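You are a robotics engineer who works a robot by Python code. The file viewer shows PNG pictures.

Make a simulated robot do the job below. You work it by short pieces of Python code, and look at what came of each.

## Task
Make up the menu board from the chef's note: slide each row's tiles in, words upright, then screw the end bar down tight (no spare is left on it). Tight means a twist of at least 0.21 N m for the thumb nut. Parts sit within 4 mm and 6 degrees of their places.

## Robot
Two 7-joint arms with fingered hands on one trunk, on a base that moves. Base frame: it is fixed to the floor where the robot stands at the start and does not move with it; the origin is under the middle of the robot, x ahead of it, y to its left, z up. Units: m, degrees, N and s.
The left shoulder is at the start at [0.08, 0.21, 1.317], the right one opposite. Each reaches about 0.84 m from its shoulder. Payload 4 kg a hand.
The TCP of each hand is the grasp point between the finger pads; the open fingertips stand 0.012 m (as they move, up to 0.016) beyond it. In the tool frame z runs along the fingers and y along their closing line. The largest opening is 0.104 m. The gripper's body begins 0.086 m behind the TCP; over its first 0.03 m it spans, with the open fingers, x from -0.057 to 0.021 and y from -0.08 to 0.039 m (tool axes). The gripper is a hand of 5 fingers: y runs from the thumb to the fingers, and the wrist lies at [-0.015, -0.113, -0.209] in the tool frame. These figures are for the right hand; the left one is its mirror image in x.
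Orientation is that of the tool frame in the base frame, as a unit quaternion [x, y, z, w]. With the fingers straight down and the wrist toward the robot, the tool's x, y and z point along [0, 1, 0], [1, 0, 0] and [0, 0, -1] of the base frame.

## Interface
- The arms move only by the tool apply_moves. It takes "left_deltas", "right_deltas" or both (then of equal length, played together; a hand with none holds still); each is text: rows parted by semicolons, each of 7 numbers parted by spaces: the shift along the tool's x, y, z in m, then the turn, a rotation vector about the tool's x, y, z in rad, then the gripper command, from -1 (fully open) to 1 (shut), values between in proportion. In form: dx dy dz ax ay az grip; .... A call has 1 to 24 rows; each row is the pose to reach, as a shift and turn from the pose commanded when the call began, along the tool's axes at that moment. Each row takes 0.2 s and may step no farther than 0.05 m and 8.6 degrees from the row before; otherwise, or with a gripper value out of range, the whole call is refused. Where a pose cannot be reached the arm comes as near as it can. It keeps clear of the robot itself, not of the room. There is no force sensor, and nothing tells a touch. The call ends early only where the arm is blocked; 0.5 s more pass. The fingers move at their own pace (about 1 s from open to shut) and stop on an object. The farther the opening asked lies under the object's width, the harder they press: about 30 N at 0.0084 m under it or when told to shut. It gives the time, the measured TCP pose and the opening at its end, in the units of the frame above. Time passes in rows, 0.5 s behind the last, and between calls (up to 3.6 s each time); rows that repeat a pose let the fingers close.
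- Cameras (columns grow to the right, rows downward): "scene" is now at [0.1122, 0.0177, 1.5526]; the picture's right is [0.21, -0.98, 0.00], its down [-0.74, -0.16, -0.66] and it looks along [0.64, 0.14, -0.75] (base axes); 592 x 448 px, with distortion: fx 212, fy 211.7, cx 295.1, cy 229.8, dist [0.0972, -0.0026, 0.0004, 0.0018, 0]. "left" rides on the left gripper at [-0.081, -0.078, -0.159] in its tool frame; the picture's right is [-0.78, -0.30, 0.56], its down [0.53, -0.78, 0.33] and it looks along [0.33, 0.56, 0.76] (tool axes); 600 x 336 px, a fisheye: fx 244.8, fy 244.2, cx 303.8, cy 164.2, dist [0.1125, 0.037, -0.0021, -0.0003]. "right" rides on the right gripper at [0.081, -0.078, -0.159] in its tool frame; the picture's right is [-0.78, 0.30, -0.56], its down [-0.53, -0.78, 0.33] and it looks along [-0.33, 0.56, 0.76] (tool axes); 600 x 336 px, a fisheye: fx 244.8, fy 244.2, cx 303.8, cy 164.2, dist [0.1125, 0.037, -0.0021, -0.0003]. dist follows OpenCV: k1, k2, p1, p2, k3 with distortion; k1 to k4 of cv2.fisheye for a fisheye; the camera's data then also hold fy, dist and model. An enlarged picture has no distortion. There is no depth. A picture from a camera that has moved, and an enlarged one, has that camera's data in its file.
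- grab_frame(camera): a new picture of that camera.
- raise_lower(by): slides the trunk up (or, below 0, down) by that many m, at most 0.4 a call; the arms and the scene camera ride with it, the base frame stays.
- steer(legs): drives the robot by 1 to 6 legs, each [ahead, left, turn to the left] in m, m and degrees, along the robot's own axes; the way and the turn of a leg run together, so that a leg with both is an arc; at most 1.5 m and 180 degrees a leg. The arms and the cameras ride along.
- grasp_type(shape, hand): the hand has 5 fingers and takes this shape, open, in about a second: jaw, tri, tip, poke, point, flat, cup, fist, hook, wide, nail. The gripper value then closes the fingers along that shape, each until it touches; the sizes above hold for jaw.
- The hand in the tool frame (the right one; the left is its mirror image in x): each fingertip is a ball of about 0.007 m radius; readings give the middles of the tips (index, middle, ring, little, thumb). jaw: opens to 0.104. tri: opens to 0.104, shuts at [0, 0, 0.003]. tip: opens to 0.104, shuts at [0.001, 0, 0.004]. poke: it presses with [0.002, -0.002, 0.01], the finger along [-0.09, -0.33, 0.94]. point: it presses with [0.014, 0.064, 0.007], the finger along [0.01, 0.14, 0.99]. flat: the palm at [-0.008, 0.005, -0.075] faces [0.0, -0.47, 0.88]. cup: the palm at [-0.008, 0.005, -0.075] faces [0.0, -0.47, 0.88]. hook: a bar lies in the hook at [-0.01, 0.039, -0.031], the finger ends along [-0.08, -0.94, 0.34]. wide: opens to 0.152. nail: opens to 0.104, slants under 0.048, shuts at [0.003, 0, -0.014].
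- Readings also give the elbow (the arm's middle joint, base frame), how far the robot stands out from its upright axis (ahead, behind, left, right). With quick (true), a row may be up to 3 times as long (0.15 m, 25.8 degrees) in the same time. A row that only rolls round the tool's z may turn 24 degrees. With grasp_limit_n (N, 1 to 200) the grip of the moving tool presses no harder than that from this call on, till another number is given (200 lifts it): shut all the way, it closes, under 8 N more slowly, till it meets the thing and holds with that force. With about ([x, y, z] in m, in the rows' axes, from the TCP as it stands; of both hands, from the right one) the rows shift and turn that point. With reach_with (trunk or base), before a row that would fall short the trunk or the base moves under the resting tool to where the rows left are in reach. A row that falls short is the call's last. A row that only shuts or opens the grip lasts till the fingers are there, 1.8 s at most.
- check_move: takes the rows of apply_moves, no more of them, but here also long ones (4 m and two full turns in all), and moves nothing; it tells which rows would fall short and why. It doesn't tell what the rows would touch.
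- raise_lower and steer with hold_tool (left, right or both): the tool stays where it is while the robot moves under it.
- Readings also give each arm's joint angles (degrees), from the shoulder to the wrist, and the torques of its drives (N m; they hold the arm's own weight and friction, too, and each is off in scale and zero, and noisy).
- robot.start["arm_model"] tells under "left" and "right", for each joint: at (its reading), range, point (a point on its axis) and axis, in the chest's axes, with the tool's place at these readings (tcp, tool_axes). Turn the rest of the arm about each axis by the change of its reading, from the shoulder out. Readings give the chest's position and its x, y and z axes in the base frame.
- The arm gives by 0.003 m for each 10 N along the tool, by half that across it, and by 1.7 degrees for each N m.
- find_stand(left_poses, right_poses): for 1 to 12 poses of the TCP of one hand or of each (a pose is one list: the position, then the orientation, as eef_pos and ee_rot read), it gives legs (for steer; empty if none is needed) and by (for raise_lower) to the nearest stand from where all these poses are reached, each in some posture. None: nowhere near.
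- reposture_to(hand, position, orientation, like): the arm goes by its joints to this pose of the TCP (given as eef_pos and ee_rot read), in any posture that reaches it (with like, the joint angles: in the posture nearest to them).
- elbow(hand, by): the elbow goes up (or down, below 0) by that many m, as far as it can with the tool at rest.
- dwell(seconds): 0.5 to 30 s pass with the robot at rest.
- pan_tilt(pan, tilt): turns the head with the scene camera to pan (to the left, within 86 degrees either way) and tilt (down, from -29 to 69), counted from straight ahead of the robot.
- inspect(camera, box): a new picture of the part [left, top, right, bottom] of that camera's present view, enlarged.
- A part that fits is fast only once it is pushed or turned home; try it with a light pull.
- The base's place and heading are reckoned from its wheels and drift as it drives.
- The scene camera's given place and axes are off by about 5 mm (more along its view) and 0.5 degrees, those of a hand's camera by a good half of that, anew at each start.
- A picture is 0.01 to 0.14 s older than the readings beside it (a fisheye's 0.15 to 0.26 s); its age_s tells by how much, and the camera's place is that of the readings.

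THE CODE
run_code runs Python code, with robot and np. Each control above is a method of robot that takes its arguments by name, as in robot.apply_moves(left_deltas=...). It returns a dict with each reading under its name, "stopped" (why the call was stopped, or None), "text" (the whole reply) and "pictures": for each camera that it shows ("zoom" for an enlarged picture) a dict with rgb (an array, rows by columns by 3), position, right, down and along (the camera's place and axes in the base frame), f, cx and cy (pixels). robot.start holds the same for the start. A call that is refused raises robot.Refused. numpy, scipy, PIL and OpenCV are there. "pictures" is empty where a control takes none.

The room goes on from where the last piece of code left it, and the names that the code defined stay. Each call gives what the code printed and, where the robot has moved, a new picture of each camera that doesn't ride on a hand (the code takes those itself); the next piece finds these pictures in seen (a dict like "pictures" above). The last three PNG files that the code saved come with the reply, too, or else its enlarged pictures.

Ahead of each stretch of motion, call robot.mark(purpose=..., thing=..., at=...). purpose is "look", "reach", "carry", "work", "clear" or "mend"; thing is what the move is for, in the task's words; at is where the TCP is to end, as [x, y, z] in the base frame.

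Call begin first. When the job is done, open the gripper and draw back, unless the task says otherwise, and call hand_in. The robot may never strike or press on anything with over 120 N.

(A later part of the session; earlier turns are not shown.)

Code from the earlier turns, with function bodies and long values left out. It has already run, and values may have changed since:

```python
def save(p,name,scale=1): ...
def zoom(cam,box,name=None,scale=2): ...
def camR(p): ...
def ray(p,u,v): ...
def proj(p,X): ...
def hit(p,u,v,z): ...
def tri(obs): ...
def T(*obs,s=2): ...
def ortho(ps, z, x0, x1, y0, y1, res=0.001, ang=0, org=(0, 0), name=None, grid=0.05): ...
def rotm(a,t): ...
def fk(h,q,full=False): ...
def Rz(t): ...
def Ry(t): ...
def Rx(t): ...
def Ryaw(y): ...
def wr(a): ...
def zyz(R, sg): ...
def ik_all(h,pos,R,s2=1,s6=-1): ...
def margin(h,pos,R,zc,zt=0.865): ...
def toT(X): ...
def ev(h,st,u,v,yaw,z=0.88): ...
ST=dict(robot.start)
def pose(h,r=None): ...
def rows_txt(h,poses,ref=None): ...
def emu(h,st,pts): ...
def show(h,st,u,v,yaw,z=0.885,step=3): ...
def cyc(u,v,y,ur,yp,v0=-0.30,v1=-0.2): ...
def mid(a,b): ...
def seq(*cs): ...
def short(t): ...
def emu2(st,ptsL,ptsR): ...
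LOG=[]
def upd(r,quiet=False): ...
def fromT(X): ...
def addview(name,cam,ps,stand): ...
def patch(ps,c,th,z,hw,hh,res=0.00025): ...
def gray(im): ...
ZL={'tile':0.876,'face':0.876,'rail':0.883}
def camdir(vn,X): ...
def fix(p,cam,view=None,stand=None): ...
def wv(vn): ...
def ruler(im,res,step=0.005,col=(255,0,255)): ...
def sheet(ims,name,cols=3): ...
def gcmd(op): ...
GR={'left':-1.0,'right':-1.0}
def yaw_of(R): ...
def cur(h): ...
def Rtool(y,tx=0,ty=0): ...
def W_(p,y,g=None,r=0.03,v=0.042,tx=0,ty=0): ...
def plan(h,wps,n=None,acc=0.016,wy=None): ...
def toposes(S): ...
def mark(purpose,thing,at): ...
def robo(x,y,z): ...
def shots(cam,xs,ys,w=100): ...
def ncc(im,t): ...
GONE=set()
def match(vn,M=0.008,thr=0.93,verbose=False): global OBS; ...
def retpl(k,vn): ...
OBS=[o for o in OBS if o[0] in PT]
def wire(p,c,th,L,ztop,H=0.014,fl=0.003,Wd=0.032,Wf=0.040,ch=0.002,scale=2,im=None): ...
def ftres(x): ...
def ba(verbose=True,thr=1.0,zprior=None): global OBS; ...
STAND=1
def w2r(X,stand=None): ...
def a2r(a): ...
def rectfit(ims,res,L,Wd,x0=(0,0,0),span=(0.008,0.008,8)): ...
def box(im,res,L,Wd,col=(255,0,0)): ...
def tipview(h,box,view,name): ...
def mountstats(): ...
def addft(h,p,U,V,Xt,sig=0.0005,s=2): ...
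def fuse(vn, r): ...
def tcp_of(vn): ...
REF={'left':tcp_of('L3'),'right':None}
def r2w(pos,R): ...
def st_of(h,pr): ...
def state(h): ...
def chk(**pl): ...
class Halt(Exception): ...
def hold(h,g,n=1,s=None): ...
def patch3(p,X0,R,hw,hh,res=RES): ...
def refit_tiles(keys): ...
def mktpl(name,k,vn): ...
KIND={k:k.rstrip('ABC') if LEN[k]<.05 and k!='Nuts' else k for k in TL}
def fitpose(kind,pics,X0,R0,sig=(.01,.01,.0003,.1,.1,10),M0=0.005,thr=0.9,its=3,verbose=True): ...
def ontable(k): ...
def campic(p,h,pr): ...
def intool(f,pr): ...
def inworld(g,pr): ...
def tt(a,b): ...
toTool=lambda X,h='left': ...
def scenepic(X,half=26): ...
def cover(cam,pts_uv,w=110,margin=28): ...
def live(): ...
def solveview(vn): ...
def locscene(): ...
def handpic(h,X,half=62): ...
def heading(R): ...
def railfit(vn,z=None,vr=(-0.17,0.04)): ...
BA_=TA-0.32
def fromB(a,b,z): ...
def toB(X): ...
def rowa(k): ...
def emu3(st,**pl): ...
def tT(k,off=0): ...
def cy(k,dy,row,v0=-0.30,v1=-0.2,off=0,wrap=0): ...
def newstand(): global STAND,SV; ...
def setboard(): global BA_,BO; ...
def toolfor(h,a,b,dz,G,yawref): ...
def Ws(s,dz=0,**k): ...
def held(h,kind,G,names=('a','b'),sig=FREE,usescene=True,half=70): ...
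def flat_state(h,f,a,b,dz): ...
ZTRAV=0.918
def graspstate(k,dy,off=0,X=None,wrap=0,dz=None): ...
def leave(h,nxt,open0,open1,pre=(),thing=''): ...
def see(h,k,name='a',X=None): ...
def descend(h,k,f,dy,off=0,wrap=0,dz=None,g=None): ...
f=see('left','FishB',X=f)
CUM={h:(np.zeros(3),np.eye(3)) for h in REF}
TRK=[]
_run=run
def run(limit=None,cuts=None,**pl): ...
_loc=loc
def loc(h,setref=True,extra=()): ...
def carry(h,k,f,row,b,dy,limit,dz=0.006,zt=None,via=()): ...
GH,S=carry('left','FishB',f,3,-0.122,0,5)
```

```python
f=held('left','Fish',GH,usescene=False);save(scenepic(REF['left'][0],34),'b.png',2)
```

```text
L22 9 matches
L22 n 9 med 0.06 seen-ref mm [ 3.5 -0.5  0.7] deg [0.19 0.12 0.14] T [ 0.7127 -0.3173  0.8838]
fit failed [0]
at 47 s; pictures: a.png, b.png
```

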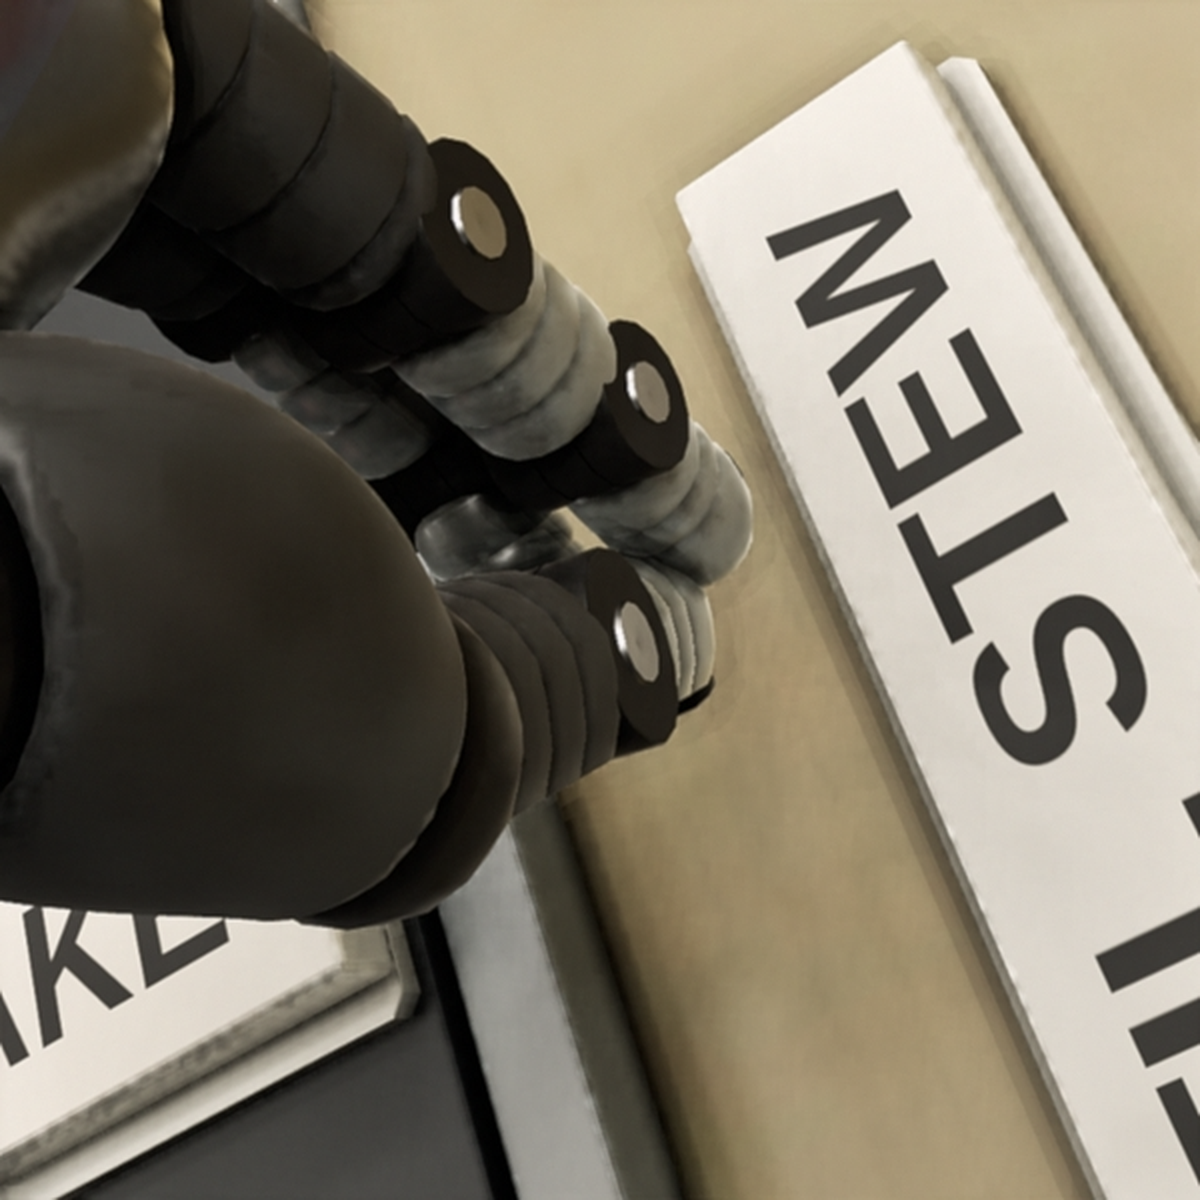

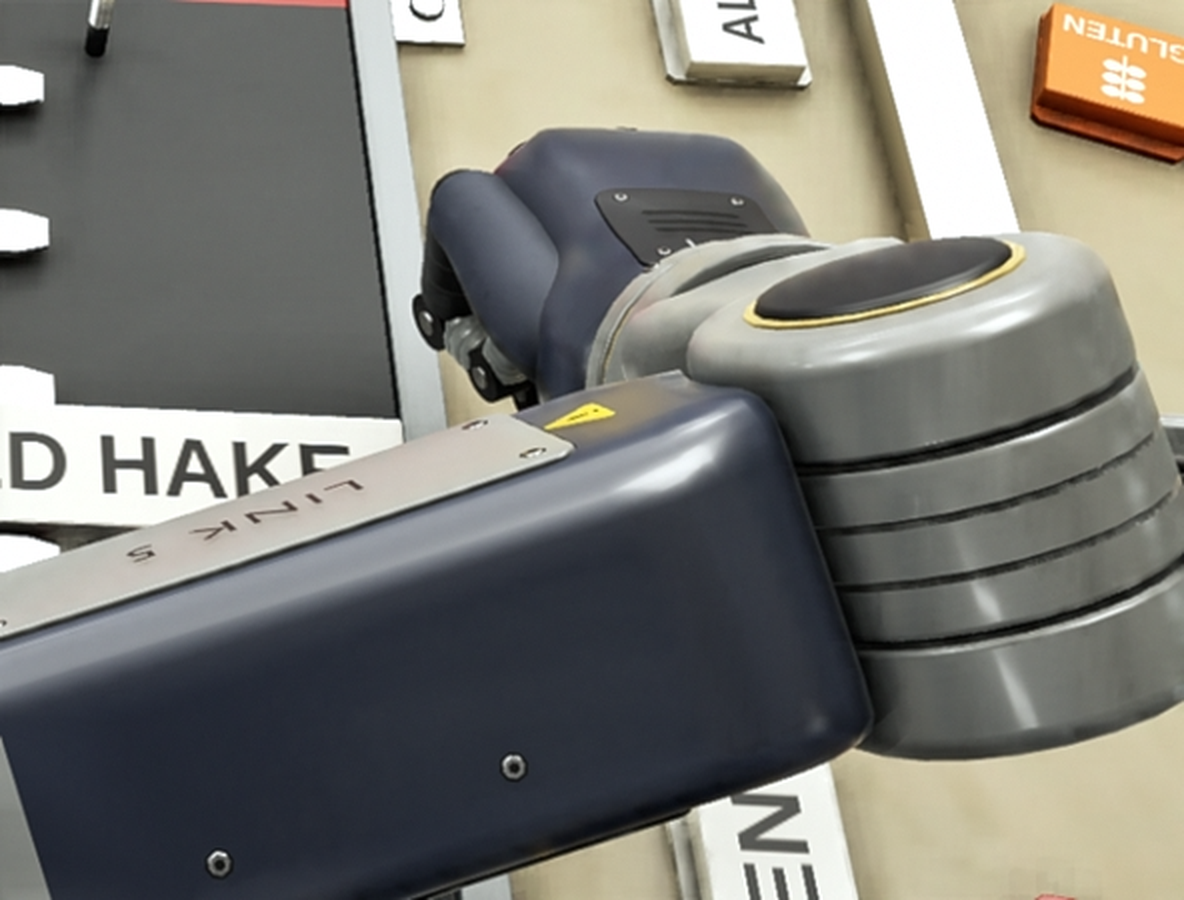

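```python
SV=locscene()
pS=fix(scenepic(ontable('FishB')[0],22),'scene',SV,STAND);save(pS,'a.png',2)
f=fitpose('Fish',[pS],*ontable('FishB'),M0=0.008)
print([ (l['time'],l['left_opening']) for l in LOG[-6:]])
```

```text
S23 32 matches
S23 0.07687103220157347 [ 0.0005 -0.      0.0001  0.0002  0.0001  0.0003]
Fish wins [34] med err mm 0.02 shift mm [-0.09  0.14  0.  ] turn [0.01 0.   0.05]
[(25.7, 0.0269), (29.2, 0.0266), (31.4, 0.0265), (36.5, 0.0447), (37.7, 0.0448), (43.3, 0.0)]
at 50 s; pictures: a.png
```

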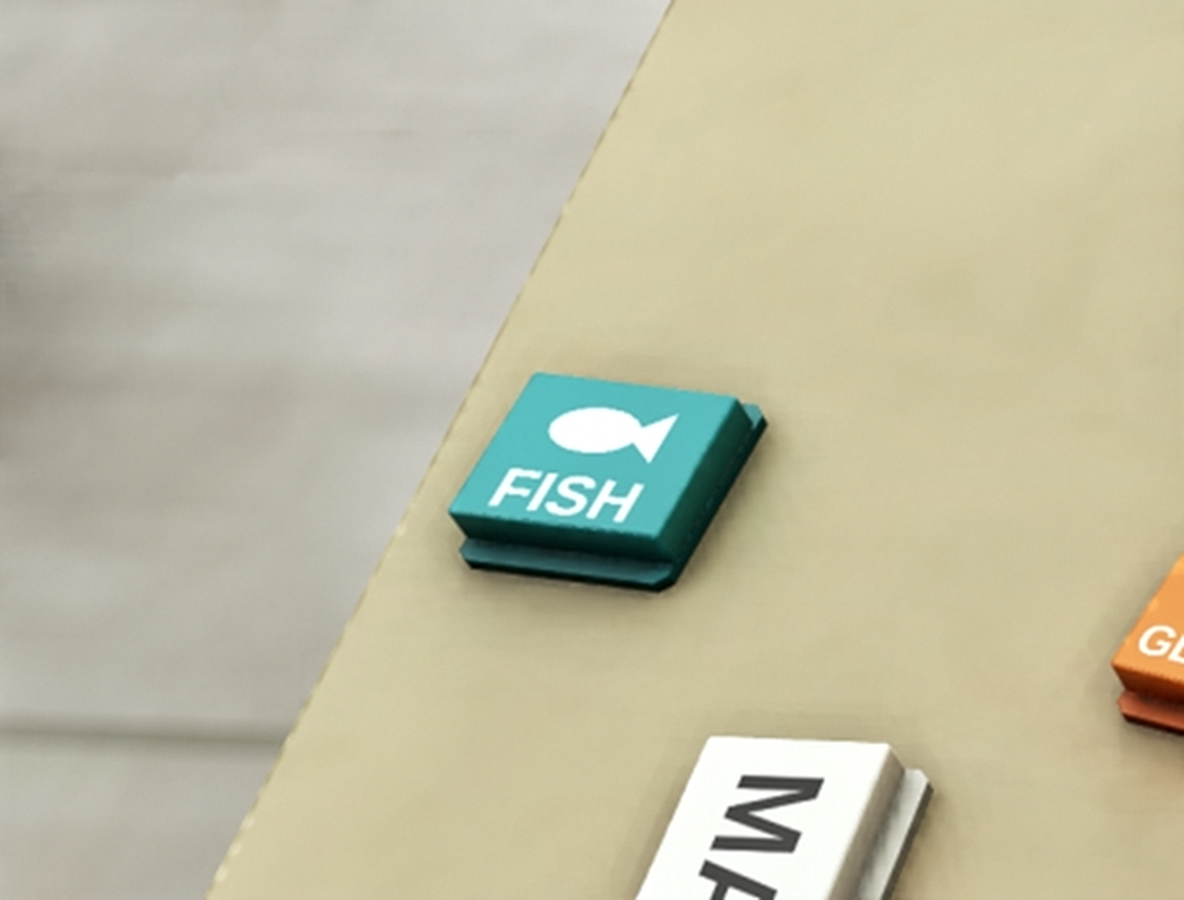

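```python
GONE.discard('FishB'); DZG=0.0016
def both(fl,fr):
    n=max(len(fl(None)),len(fr(None))); return dict(left=fl(n),right=fr(n))
def tohover(h,nxt,open1,n=None,lift=True,pre=(),acc=0.012,dz=0.024):
    s=state(h); up=s.copy(); up[2]=max(ZTRAV,s[2]); up[4:6]=0; hv=nxt.copy(); hv[2]=ZTRAV
    w=list(pre)+([Ws(up,r=0.03,v=0.03)] if lift else [])+[Ws(hv,g=gcmd(open1),r=0.03),Ws(nxt,dz,v=0.02)]
    return plan(h,w,n,acc=acc)
nl=graspstate('CelC',-90); nr=graspstate('FishA',90)
pl=both(lambda n:tohover('left',nl,0.056,n),lambda n:tohover('right',nr,0.056,n,lift=False))
print(len(pl['left']),chk(**pl),nl,nr)
```

```text
19 every row is in reach [ 0.4789  0.3927  0.8639 95.8987  0.      0.      0.    ] [ 0.9202 -0.2472  0.8639  2.0864  0.      0.      0.    ]
at 52 s; pictures: scene
```

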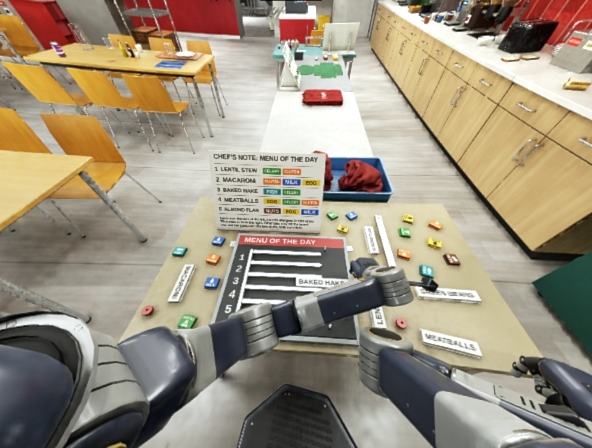

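```python
mark('reach','FISH tile (right hand) and CELERY tile (left hand)',nr[:3]);run(**pl)
print(ST['right_fingertips'],ST['left_fingertips'],ST['left_elbow'],ST['right_elbow'])
```

```text
left t=56.9 rows 19 read-cmd mm [-0.1  1.1 -0.6] deg [-0.2 -0.   0. ] open 0.0549 q [ 19 -20   0 124 -34 -89  63] chest z 1.2768
right t=56.9 rows 19 read-cmd mm [0.3 0.7 0.5] deg [-0.22 -0.08  0.24] open 0.0549 q [-25  52  81  77 -25 -62 -48] chest z 1.2768
[[-0.0006, 0.0356, 0.0041], [-0.0093, -0.004, -0.0463], [-0.0249, -0.0075, -0.0548], [-0.0368, -0.0078, -0.0609], [0.0001, -0.0345, 0.003]] [[-0.0096, 0.0348, 0.0039], [0.0084, 0.0348, 0.0047], [0.0254, -0.0073, -0.0559], [0.0367, -0.0074, -0.061], [0.0002, -0.0357, 0.0027]] [0.2211, 0.1378, 1.0016] [0.5809, -0.0648, 1.0904]
at 57 s; pictures: scene
```

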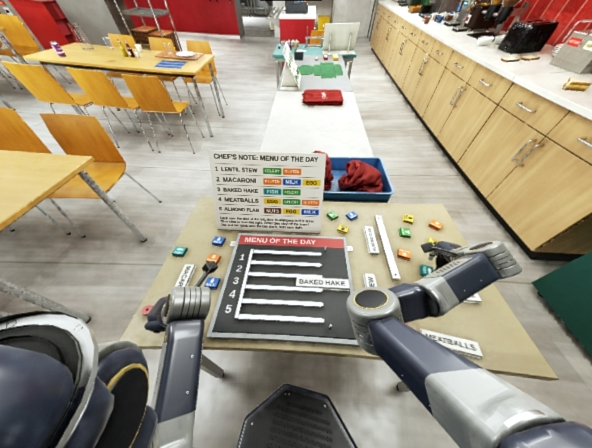

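```python
fr_=see('right','FishA','a');fl_=see('left','CelC','b')
```

```text
R24 9 matches
R24 n 9 med 0.04 seen-ref mm [ 1.3 -1.3 -0.7] deg [-0.27  0.03  0.18] T [ 0.7847 -0.5433  0.8872]
Fish wins [34] med err mm 0.02 shift mm [ 0.45  1.   -0.01] turn [-0.   -0.    0.22]
  in tool [ 0.9 -0.2 24.9]
L25 7 matches
L25 n 7 med 0.06 seen-ref mm [-1.6  0.1 -0.8] deg [-0.16  0.04  0.05] T [0.5814 0.21   0.8871]
Cel wins [30] med err mm 0.02 shift mm [0.06 0.09 0.13] turn [-0.   -0.    0.02]
  in tool [-1.5 -0.4 24.7]
at 57 s; pictures: a.png, b.png
```

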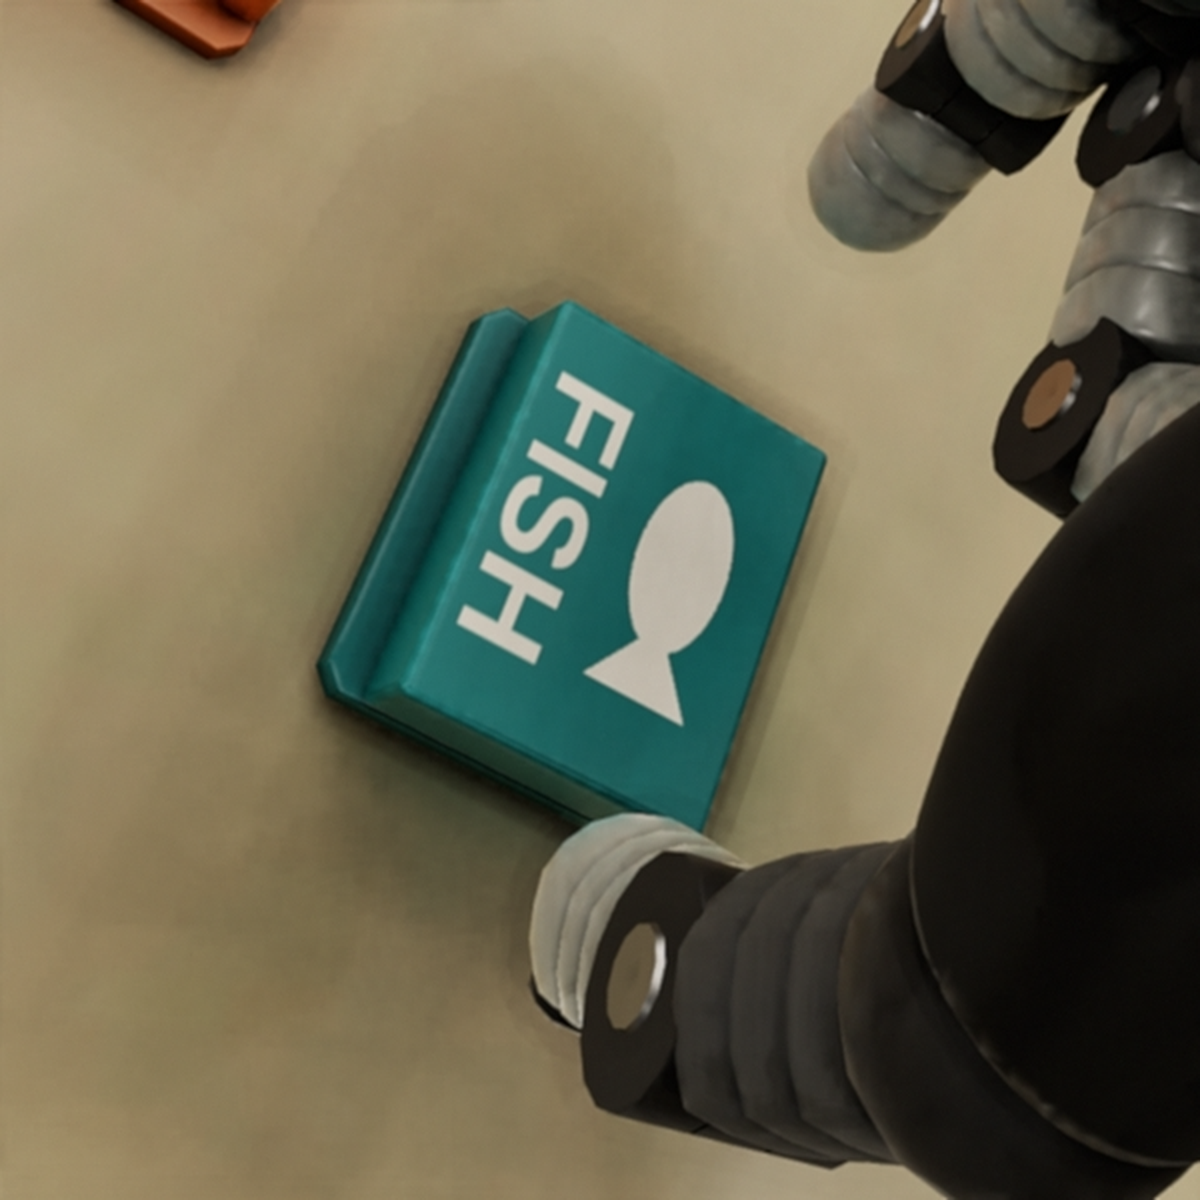

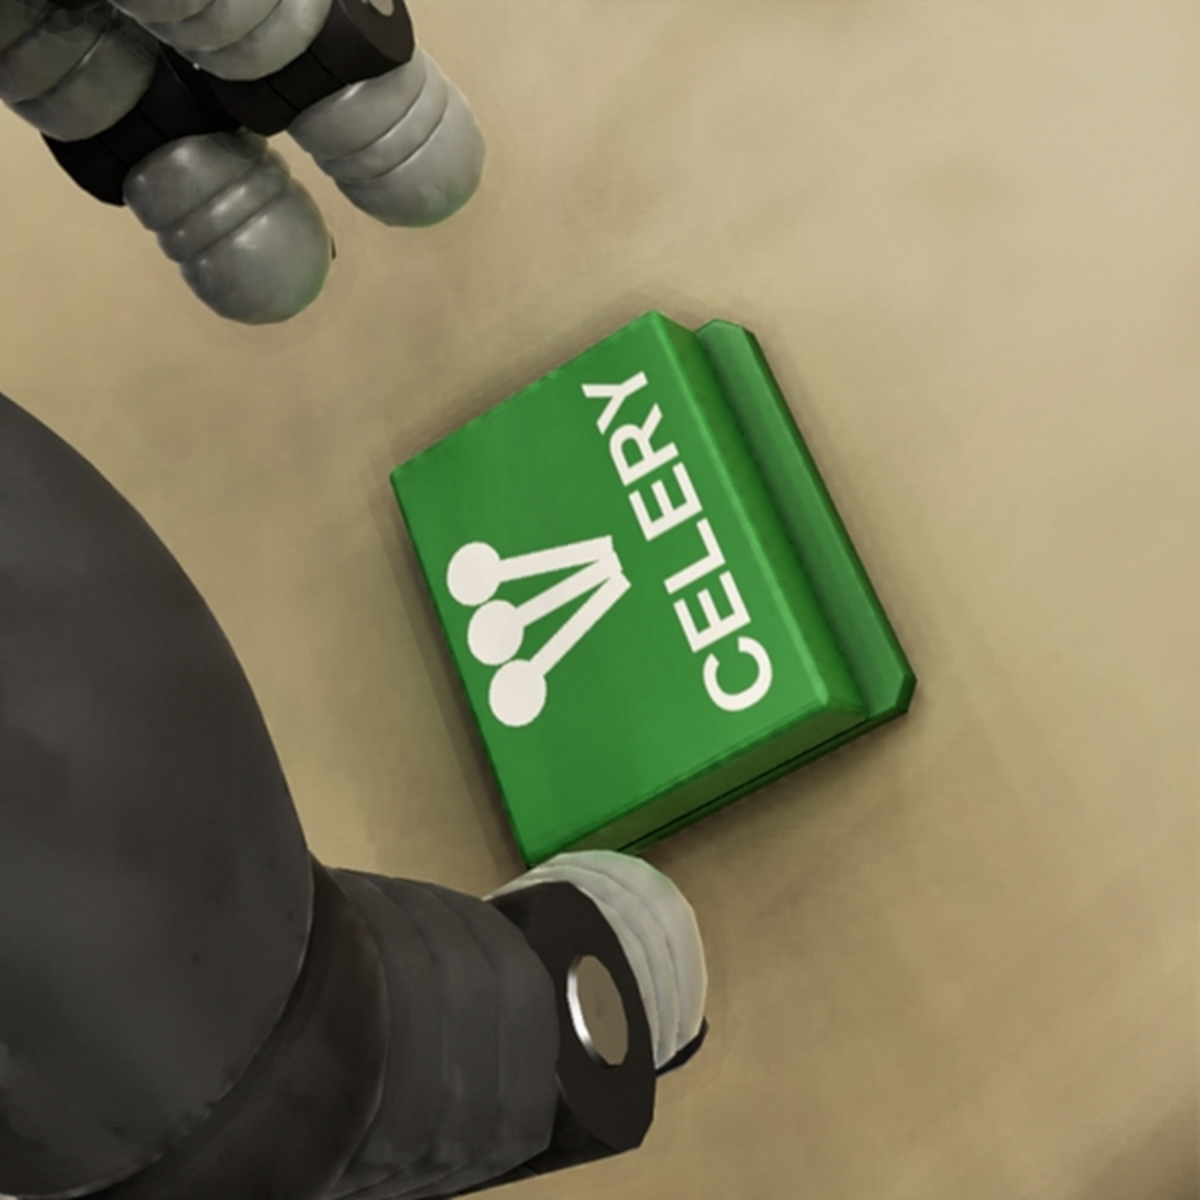

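```python
def dplan(h,k,f,dy,off=0,wrap=0,dz=None,g=None,n=None):
    s=graspstate(k,dy,off,f,wrap,dz); s[2]+=(f[0][2]-ZL['tile'])*0.7
    return plan(h,[Ws(s,0.013,r=0.006,v=0.012,g=g),Ws(s,v=0.007)],n,acc=0.008)
pl=both(lambda n:dplan('left','CelC',fl_,-90,n=n),lambda n:dplan('right','FishA',fr_,90,n=n));print(chk(**pl))
GONE|={'FishA','CelC'}
run(**pl)
```

```text
every row is in reach
left t=58.2 rows 4 read-cmd mm [ 1.1  0.6 -1. ] deg [ 0.48 -0.01  0.23] open 0.0549 q [ 19 -21  -1 120 -34 -85  66] chest z 1.2768
right t=58.2 rows 4 read-cmd mm [-1.2  1.5  0.9] deg [ 0.05 -0.08 -0.24] open 0.0549 q [-24  50  82  74 -23 -59 -49] chest z 1.2768
at 58 s; pictures: scene
```

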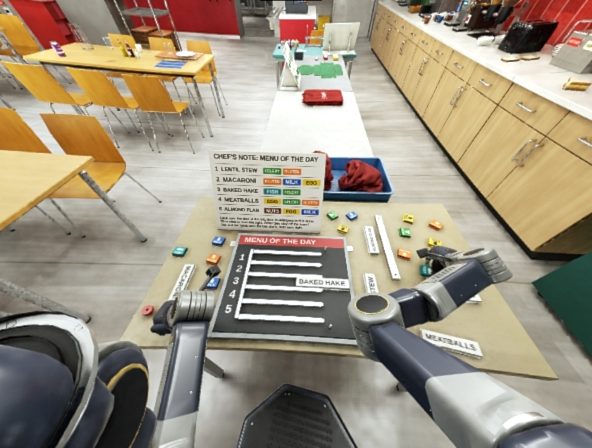

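```python
fr_=see('right','FishA','a',fr_);fl_=see('left','CelC',None,fl_)
def grab(h,lim=8,lo=0.022,hi=0.042):
    run(limit=lim,**{h:hold(h,1.0)}); print(ST[h+'_fingertips'][0],ST[h+'_fingertips'][4])
    assert lo<ST[h+'_opening']<hi,'opening'
g=intool(fr_,REF['right'])[0]
if -0.0005<g[2]<0.002 and abs(g[0])<0.002:
    mark('reach','FISH tile',REF['right'][0]);grab('right',8,0.032,0.042)
    save(handpic('right',REF['right'][0],60),'b.png',2)
```

```text
R26 7 matches
R26 n 7 med 0.11 seen-ref mm [-0.7  0.3  1.4] deg [0.   0.06 0.07] T [ 0.7842 -0.5417  0.8653]
Fish wins [34] med err mm 0.03 shift mm [-0.01 -0.01  0.03] turn [ 0.   -0.01 -0.02]
  in tool [-0.4  0.7  3. ]
L27 4 matches
L27 n 4 med 0.02 seen-ref mm [-0.5 -0.1 -1. ] deg [0.4  0.07 0.25] T [0.5823 0.2093 0.863 ]
Cel wins [30] med err mm 0.02 shift mm [ 0.05 -0.03  0.19] turn [-0.   -0.01  0.01]
  in tool [-0.4  0.1  0.4]
at 58 s; pictures: a.png
```

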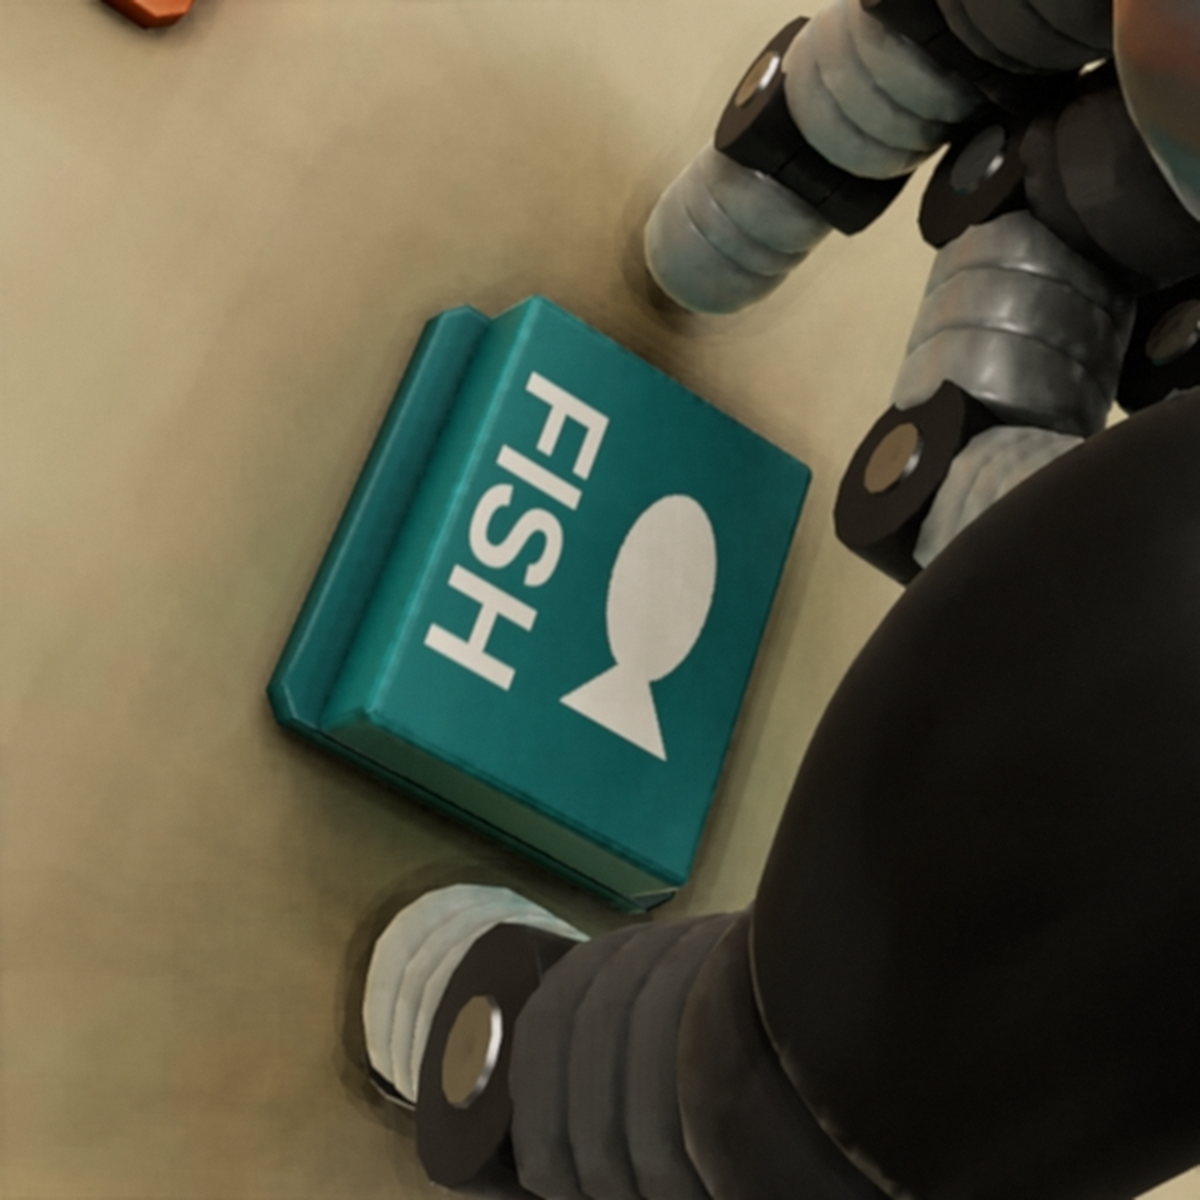

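```python
def nudge(h,k,f,dy,off=0,wrap=0,dz=0.0005):
    s=graspstate(k,dy,off,f,wrap,dz); s[2]+=(f[0][2]-ZL['tile']); s[3:]=state(h)[3:]
    run(**{h:s[None]})
mark('reach','FISH tile',REF['right'][0]);nudge('right','FishA',fr_,90)
fr_=see('right','FishA',None,fr_)
g=intool(fr_,REF['right'])[0]
if -0.001<g[2]<0.002 and abs(g[0])<0.002:
    grab('right',8,0.032,0.042)
    save(handpic('right',REF['right'][0],60),'b.png',2)
```

```text
right t=58.6 rows 1 read-cmd mm [-1.6  3.  -1.2] deg [ 0.05  0.03 -0.31] open 0.0549 q [-24  50  82  74 -22 -58 -49] chest z 1.2768
R28 7 matches
R28 n 7 med 0.09 seen-ref mm [-0.6  0.3  1.9] deg [ 0.03 -0.09 -0.4 ] T [ 0.7843 -0.5418  0.8647]
Fish wins [34] med err mm 0.03 shift mm [-0.03 -0.03  0.03] turn [ 0.   -0.01 -0.  ]
  in tool [-0.3  0.6  2.4]
at 59 s; pictures: scene, 546_zoom.png, 547_zoom.png, 549_zoom.png
```

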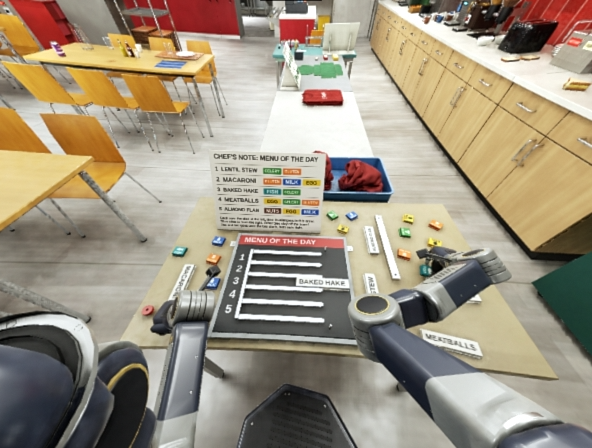

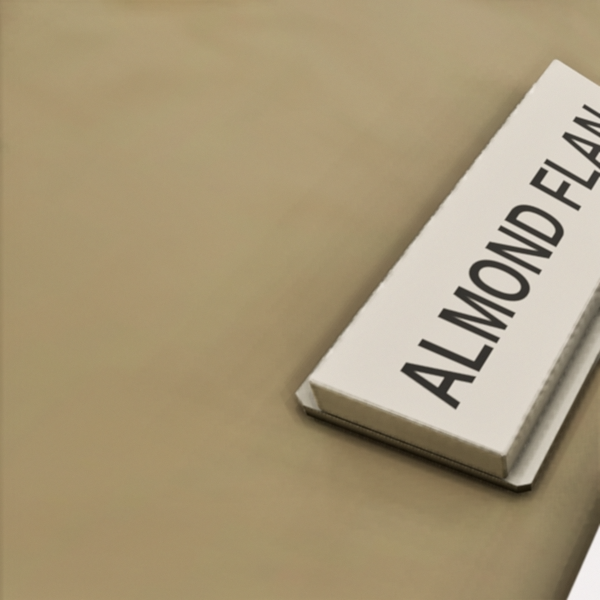

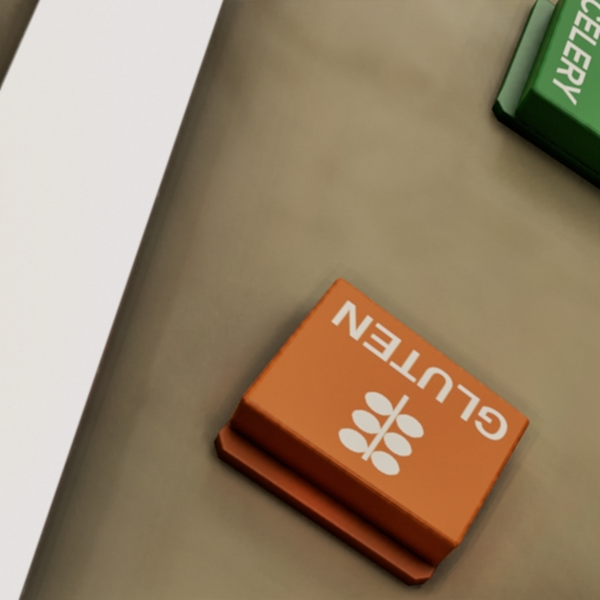

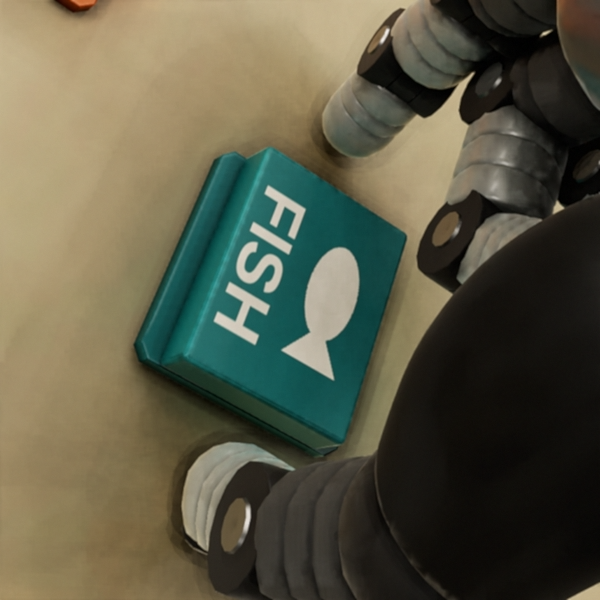

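```python
fr_=see('right','FishA','a',fr_);print(ST['right_fingertips'],ST['right_joint torques'],LOG[-2]['right_joint torques'],LOG[-3]['right_joint torques'])
```

```text
R29 7 matches
R29 n 7 med 0.09 seen-ref mm [-0.  0. -0.] deg [ 0.  0. -0.] T [ 0.7843 -0.5418  0.8647]
Fish wins [34] med err mm 0.03 shift mm [-0.01 -0.01  0.02] turn [ 0. -0. -0.]
  in tool [-0.3  0.6  2.3]
[[-0.0006, 0.0356, 0.0041], [-0.0093, -0.004, -0.0463], [-0.0249, -0.0075, -0.0548], [-0.0368, -0.0078, -0.0609], [0.0001, -0.0345, 0.003]] [0.43, 11.9, -2.95, 3.22, 0.71, 0.59, -0.03] [0.19, 11.78, -3.08, 3.28, 0.67, 0.53, 0.05] [0.48, 12.04, -3.37, 3.12, 0.66, 0.6, 0.05]
at 59 s; pictures: a.png
```

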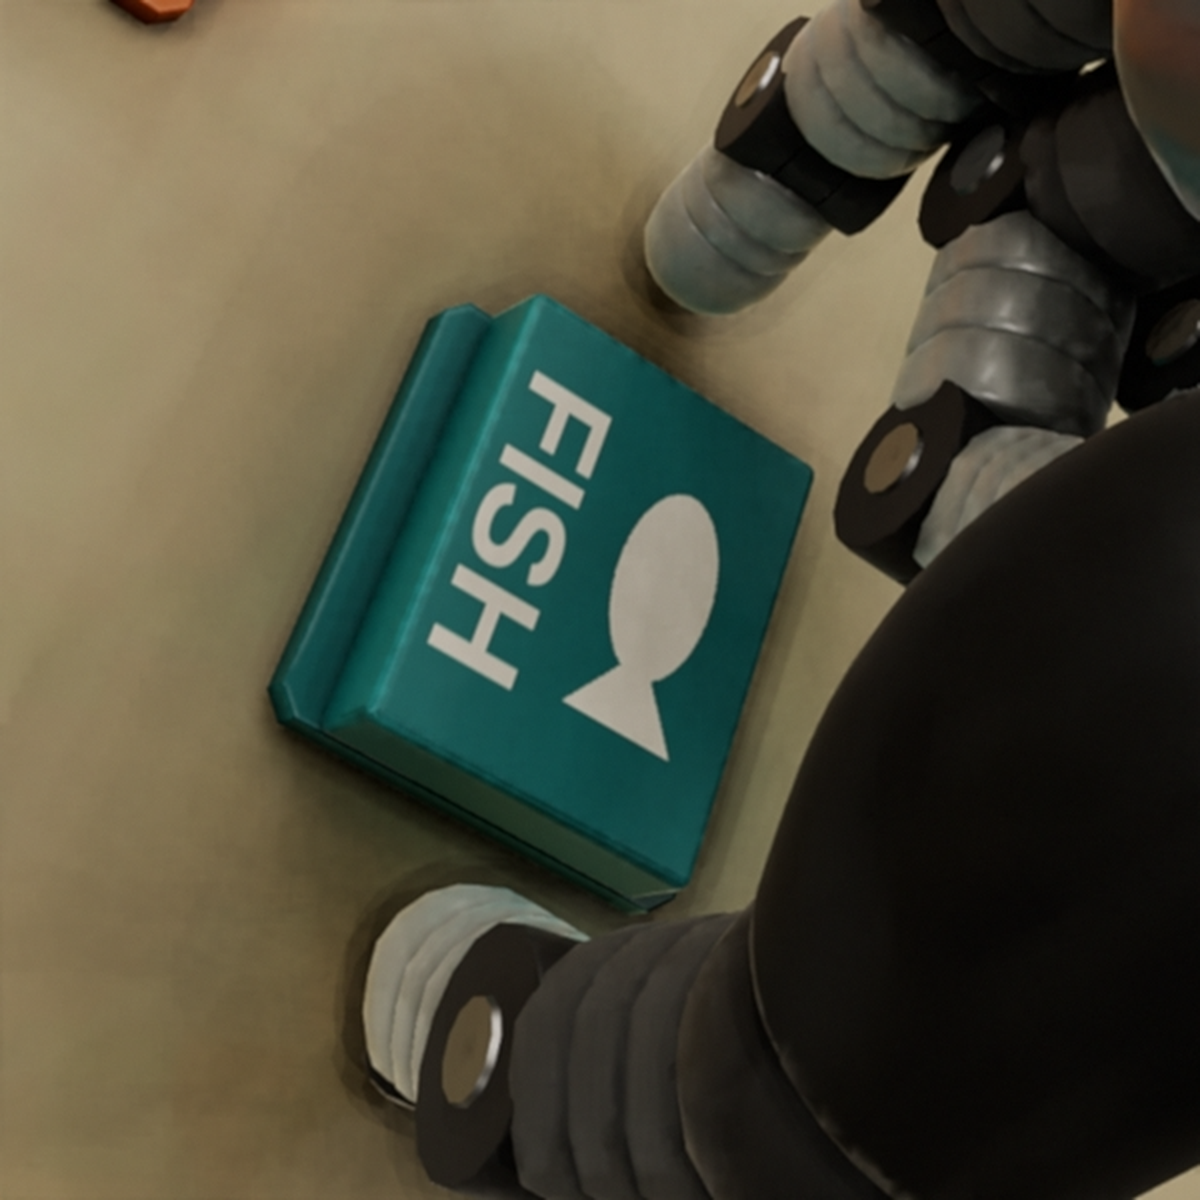

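```python
_plan=plan
def plan(h,wps,n=None,acc=0.012,wy=None,tail=True):
    S=_plan(h,wps,n-1 if (n and tail) else n,acc,wy)
    if not tail: return S
    prev=S[-2] if len(S)>1 else state(h); a=S[-1]+(prev-S[-1])*0.08; a[6]=S[-1][6]
    return np.vstack([S[:-1],a,S[-1]])
REF['right']=(REF['right'][0]-[0,0,0.0019],REF['right'][1]); TRK[:]=[t for t in TRK if t[4] not in ('R28','R29')]; OBS[:]=[o for o in OBS if o[1] not in ('R28','R29')]
grab('right',8,0.032,0.042)
fh=held('right','Fish',intool(fr_,REF['right']),usescene=False)
```

```text
right t=60.3 rows 1 read-cmd mm [-0.7  2.9 -1. ] deg [ 0.18 -0.2   0.08] open 0.0354 q [-24  50  82  74 -22 -58 -49] chest z 1.2767
[0.0008, 0.0241, 0.0039] [-0.0004, -0.0261, 0.0028]
R30 7 matches
R30 n 7 med 0.06 seen-ref mm [ 0.2 -0.2 -0.2] deg [ 0.01 -0.06  0.03] T [ 0.7845 -0.5421  0.8626]
Fish wins [34] med err mm 0.03 shift mm [-0.18  0.47  0.11] turn [-0.24 -0.21 -0.1 ]
  board mm [  76.8 -355.5  -14. ] rot [  -0.31    0.03 -107.13] in tool [-0.1  1.   0.3]
at 60 s; pictures: scene, a.png
```

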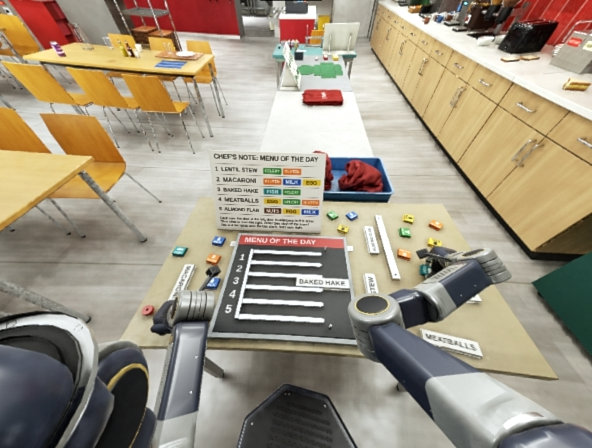

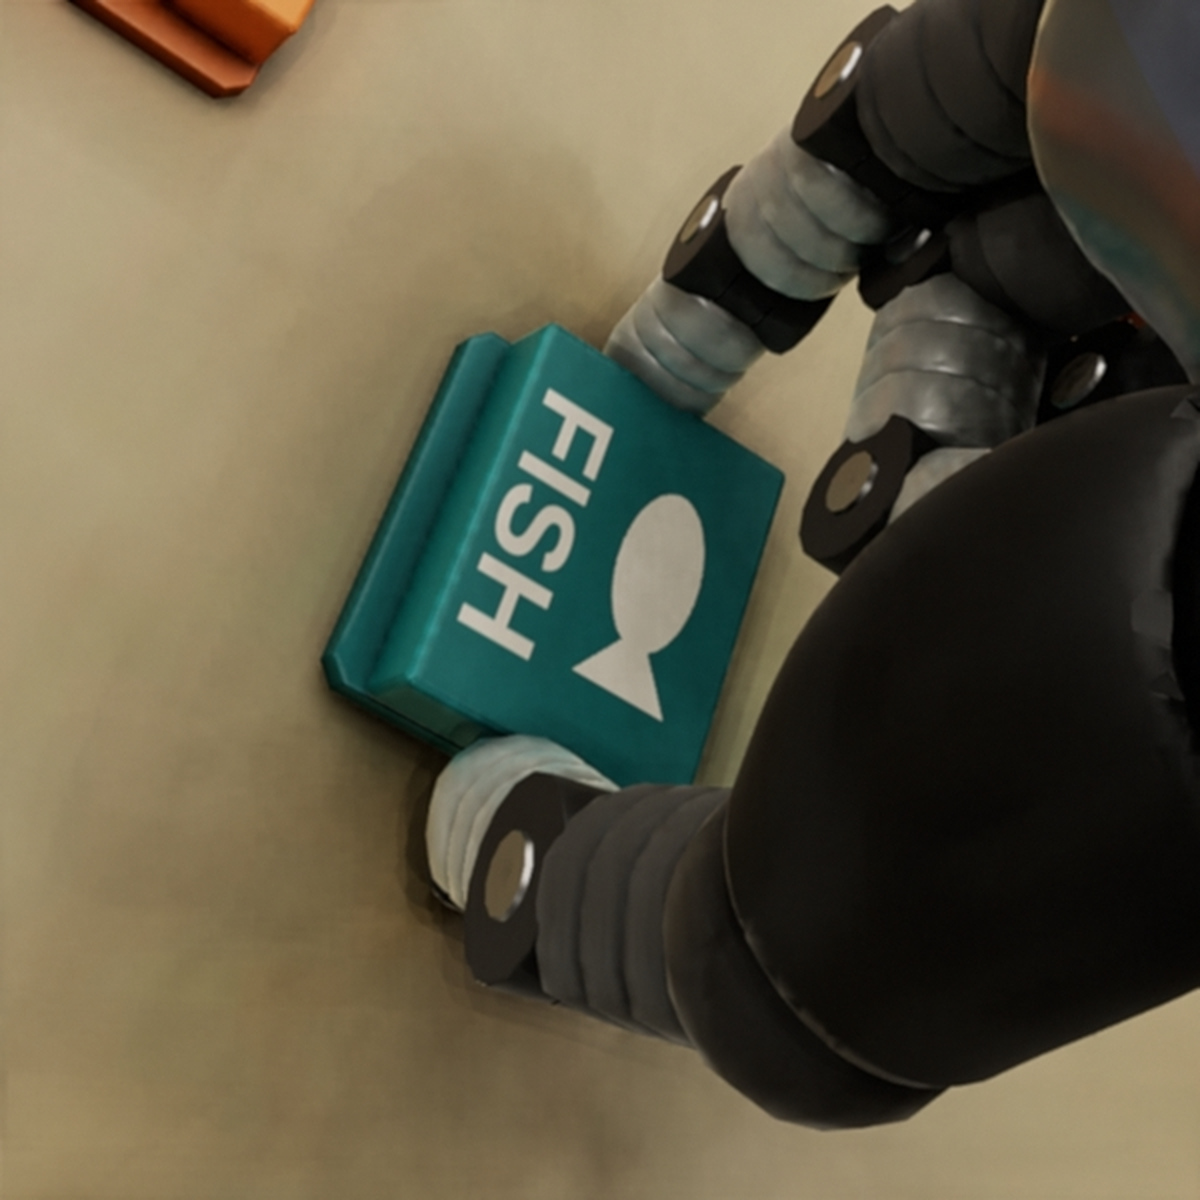

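```python
def carry(h,f,row,b,dy,dz=0.006,zt=None,via=(),thing='',go=True):
    G=intool(f,REF[h]); G=(G[0]+[0,0,0.0007],G[1]); s=toolfor(h,rowa(row),b,dz,G,BA_+dy)
    up=state(h); up[2]=zt or ZTRAV+0.004; hv=s.copy(); hv[2]=up[2]
    S=plan(h,[Ws(up,r=0.03,v=0.025)]+list(via)+[Ws(hv,r=0.035),Ws(s,v=0.02)])
    t=chk(**{h:S}); print(len(S),t); assert 'every' in t
    if go: mark('carry',thing,s[:3]); run(**{h:S})
    return G if go else (G,S)
GH=carry('right',fh,3,-0.130,90,thing='FISH tile')
fh=held('right','Fish',GH,usescene=False);save(robot.grab_frame(camera='right')['pictures']['right'],'b.png',2)
```

```text
21 every row is in reach
right t=65.0 rows 21 read-cmd mm [-1.7  0.8 -0.3] deg [0.42 0.05 0.06] open 0.0334 q [ -35   55   81   71  -26 -111 -129] chest z 1.2764
R31 10 matches
R31 n 10 med 0.05 seen-ref mm [ 0.3 -2.4 -0.5] deg [-0.17 -0.04  0.07] T [ 0.7091 -0.32    0.8828]
Fish wins [34] med err mm 0.02 shift mm [ 0.6  -0.44  0.65] turn [ 0.92 -0.42  0.4 ]
  board mm [   0.1 -132.8    6.2] rot [ 0.96 -0.35  0.23] in tool [-0.7  0.6  0.4]
at 65 s; pictures: scene, a.png, b.png
```

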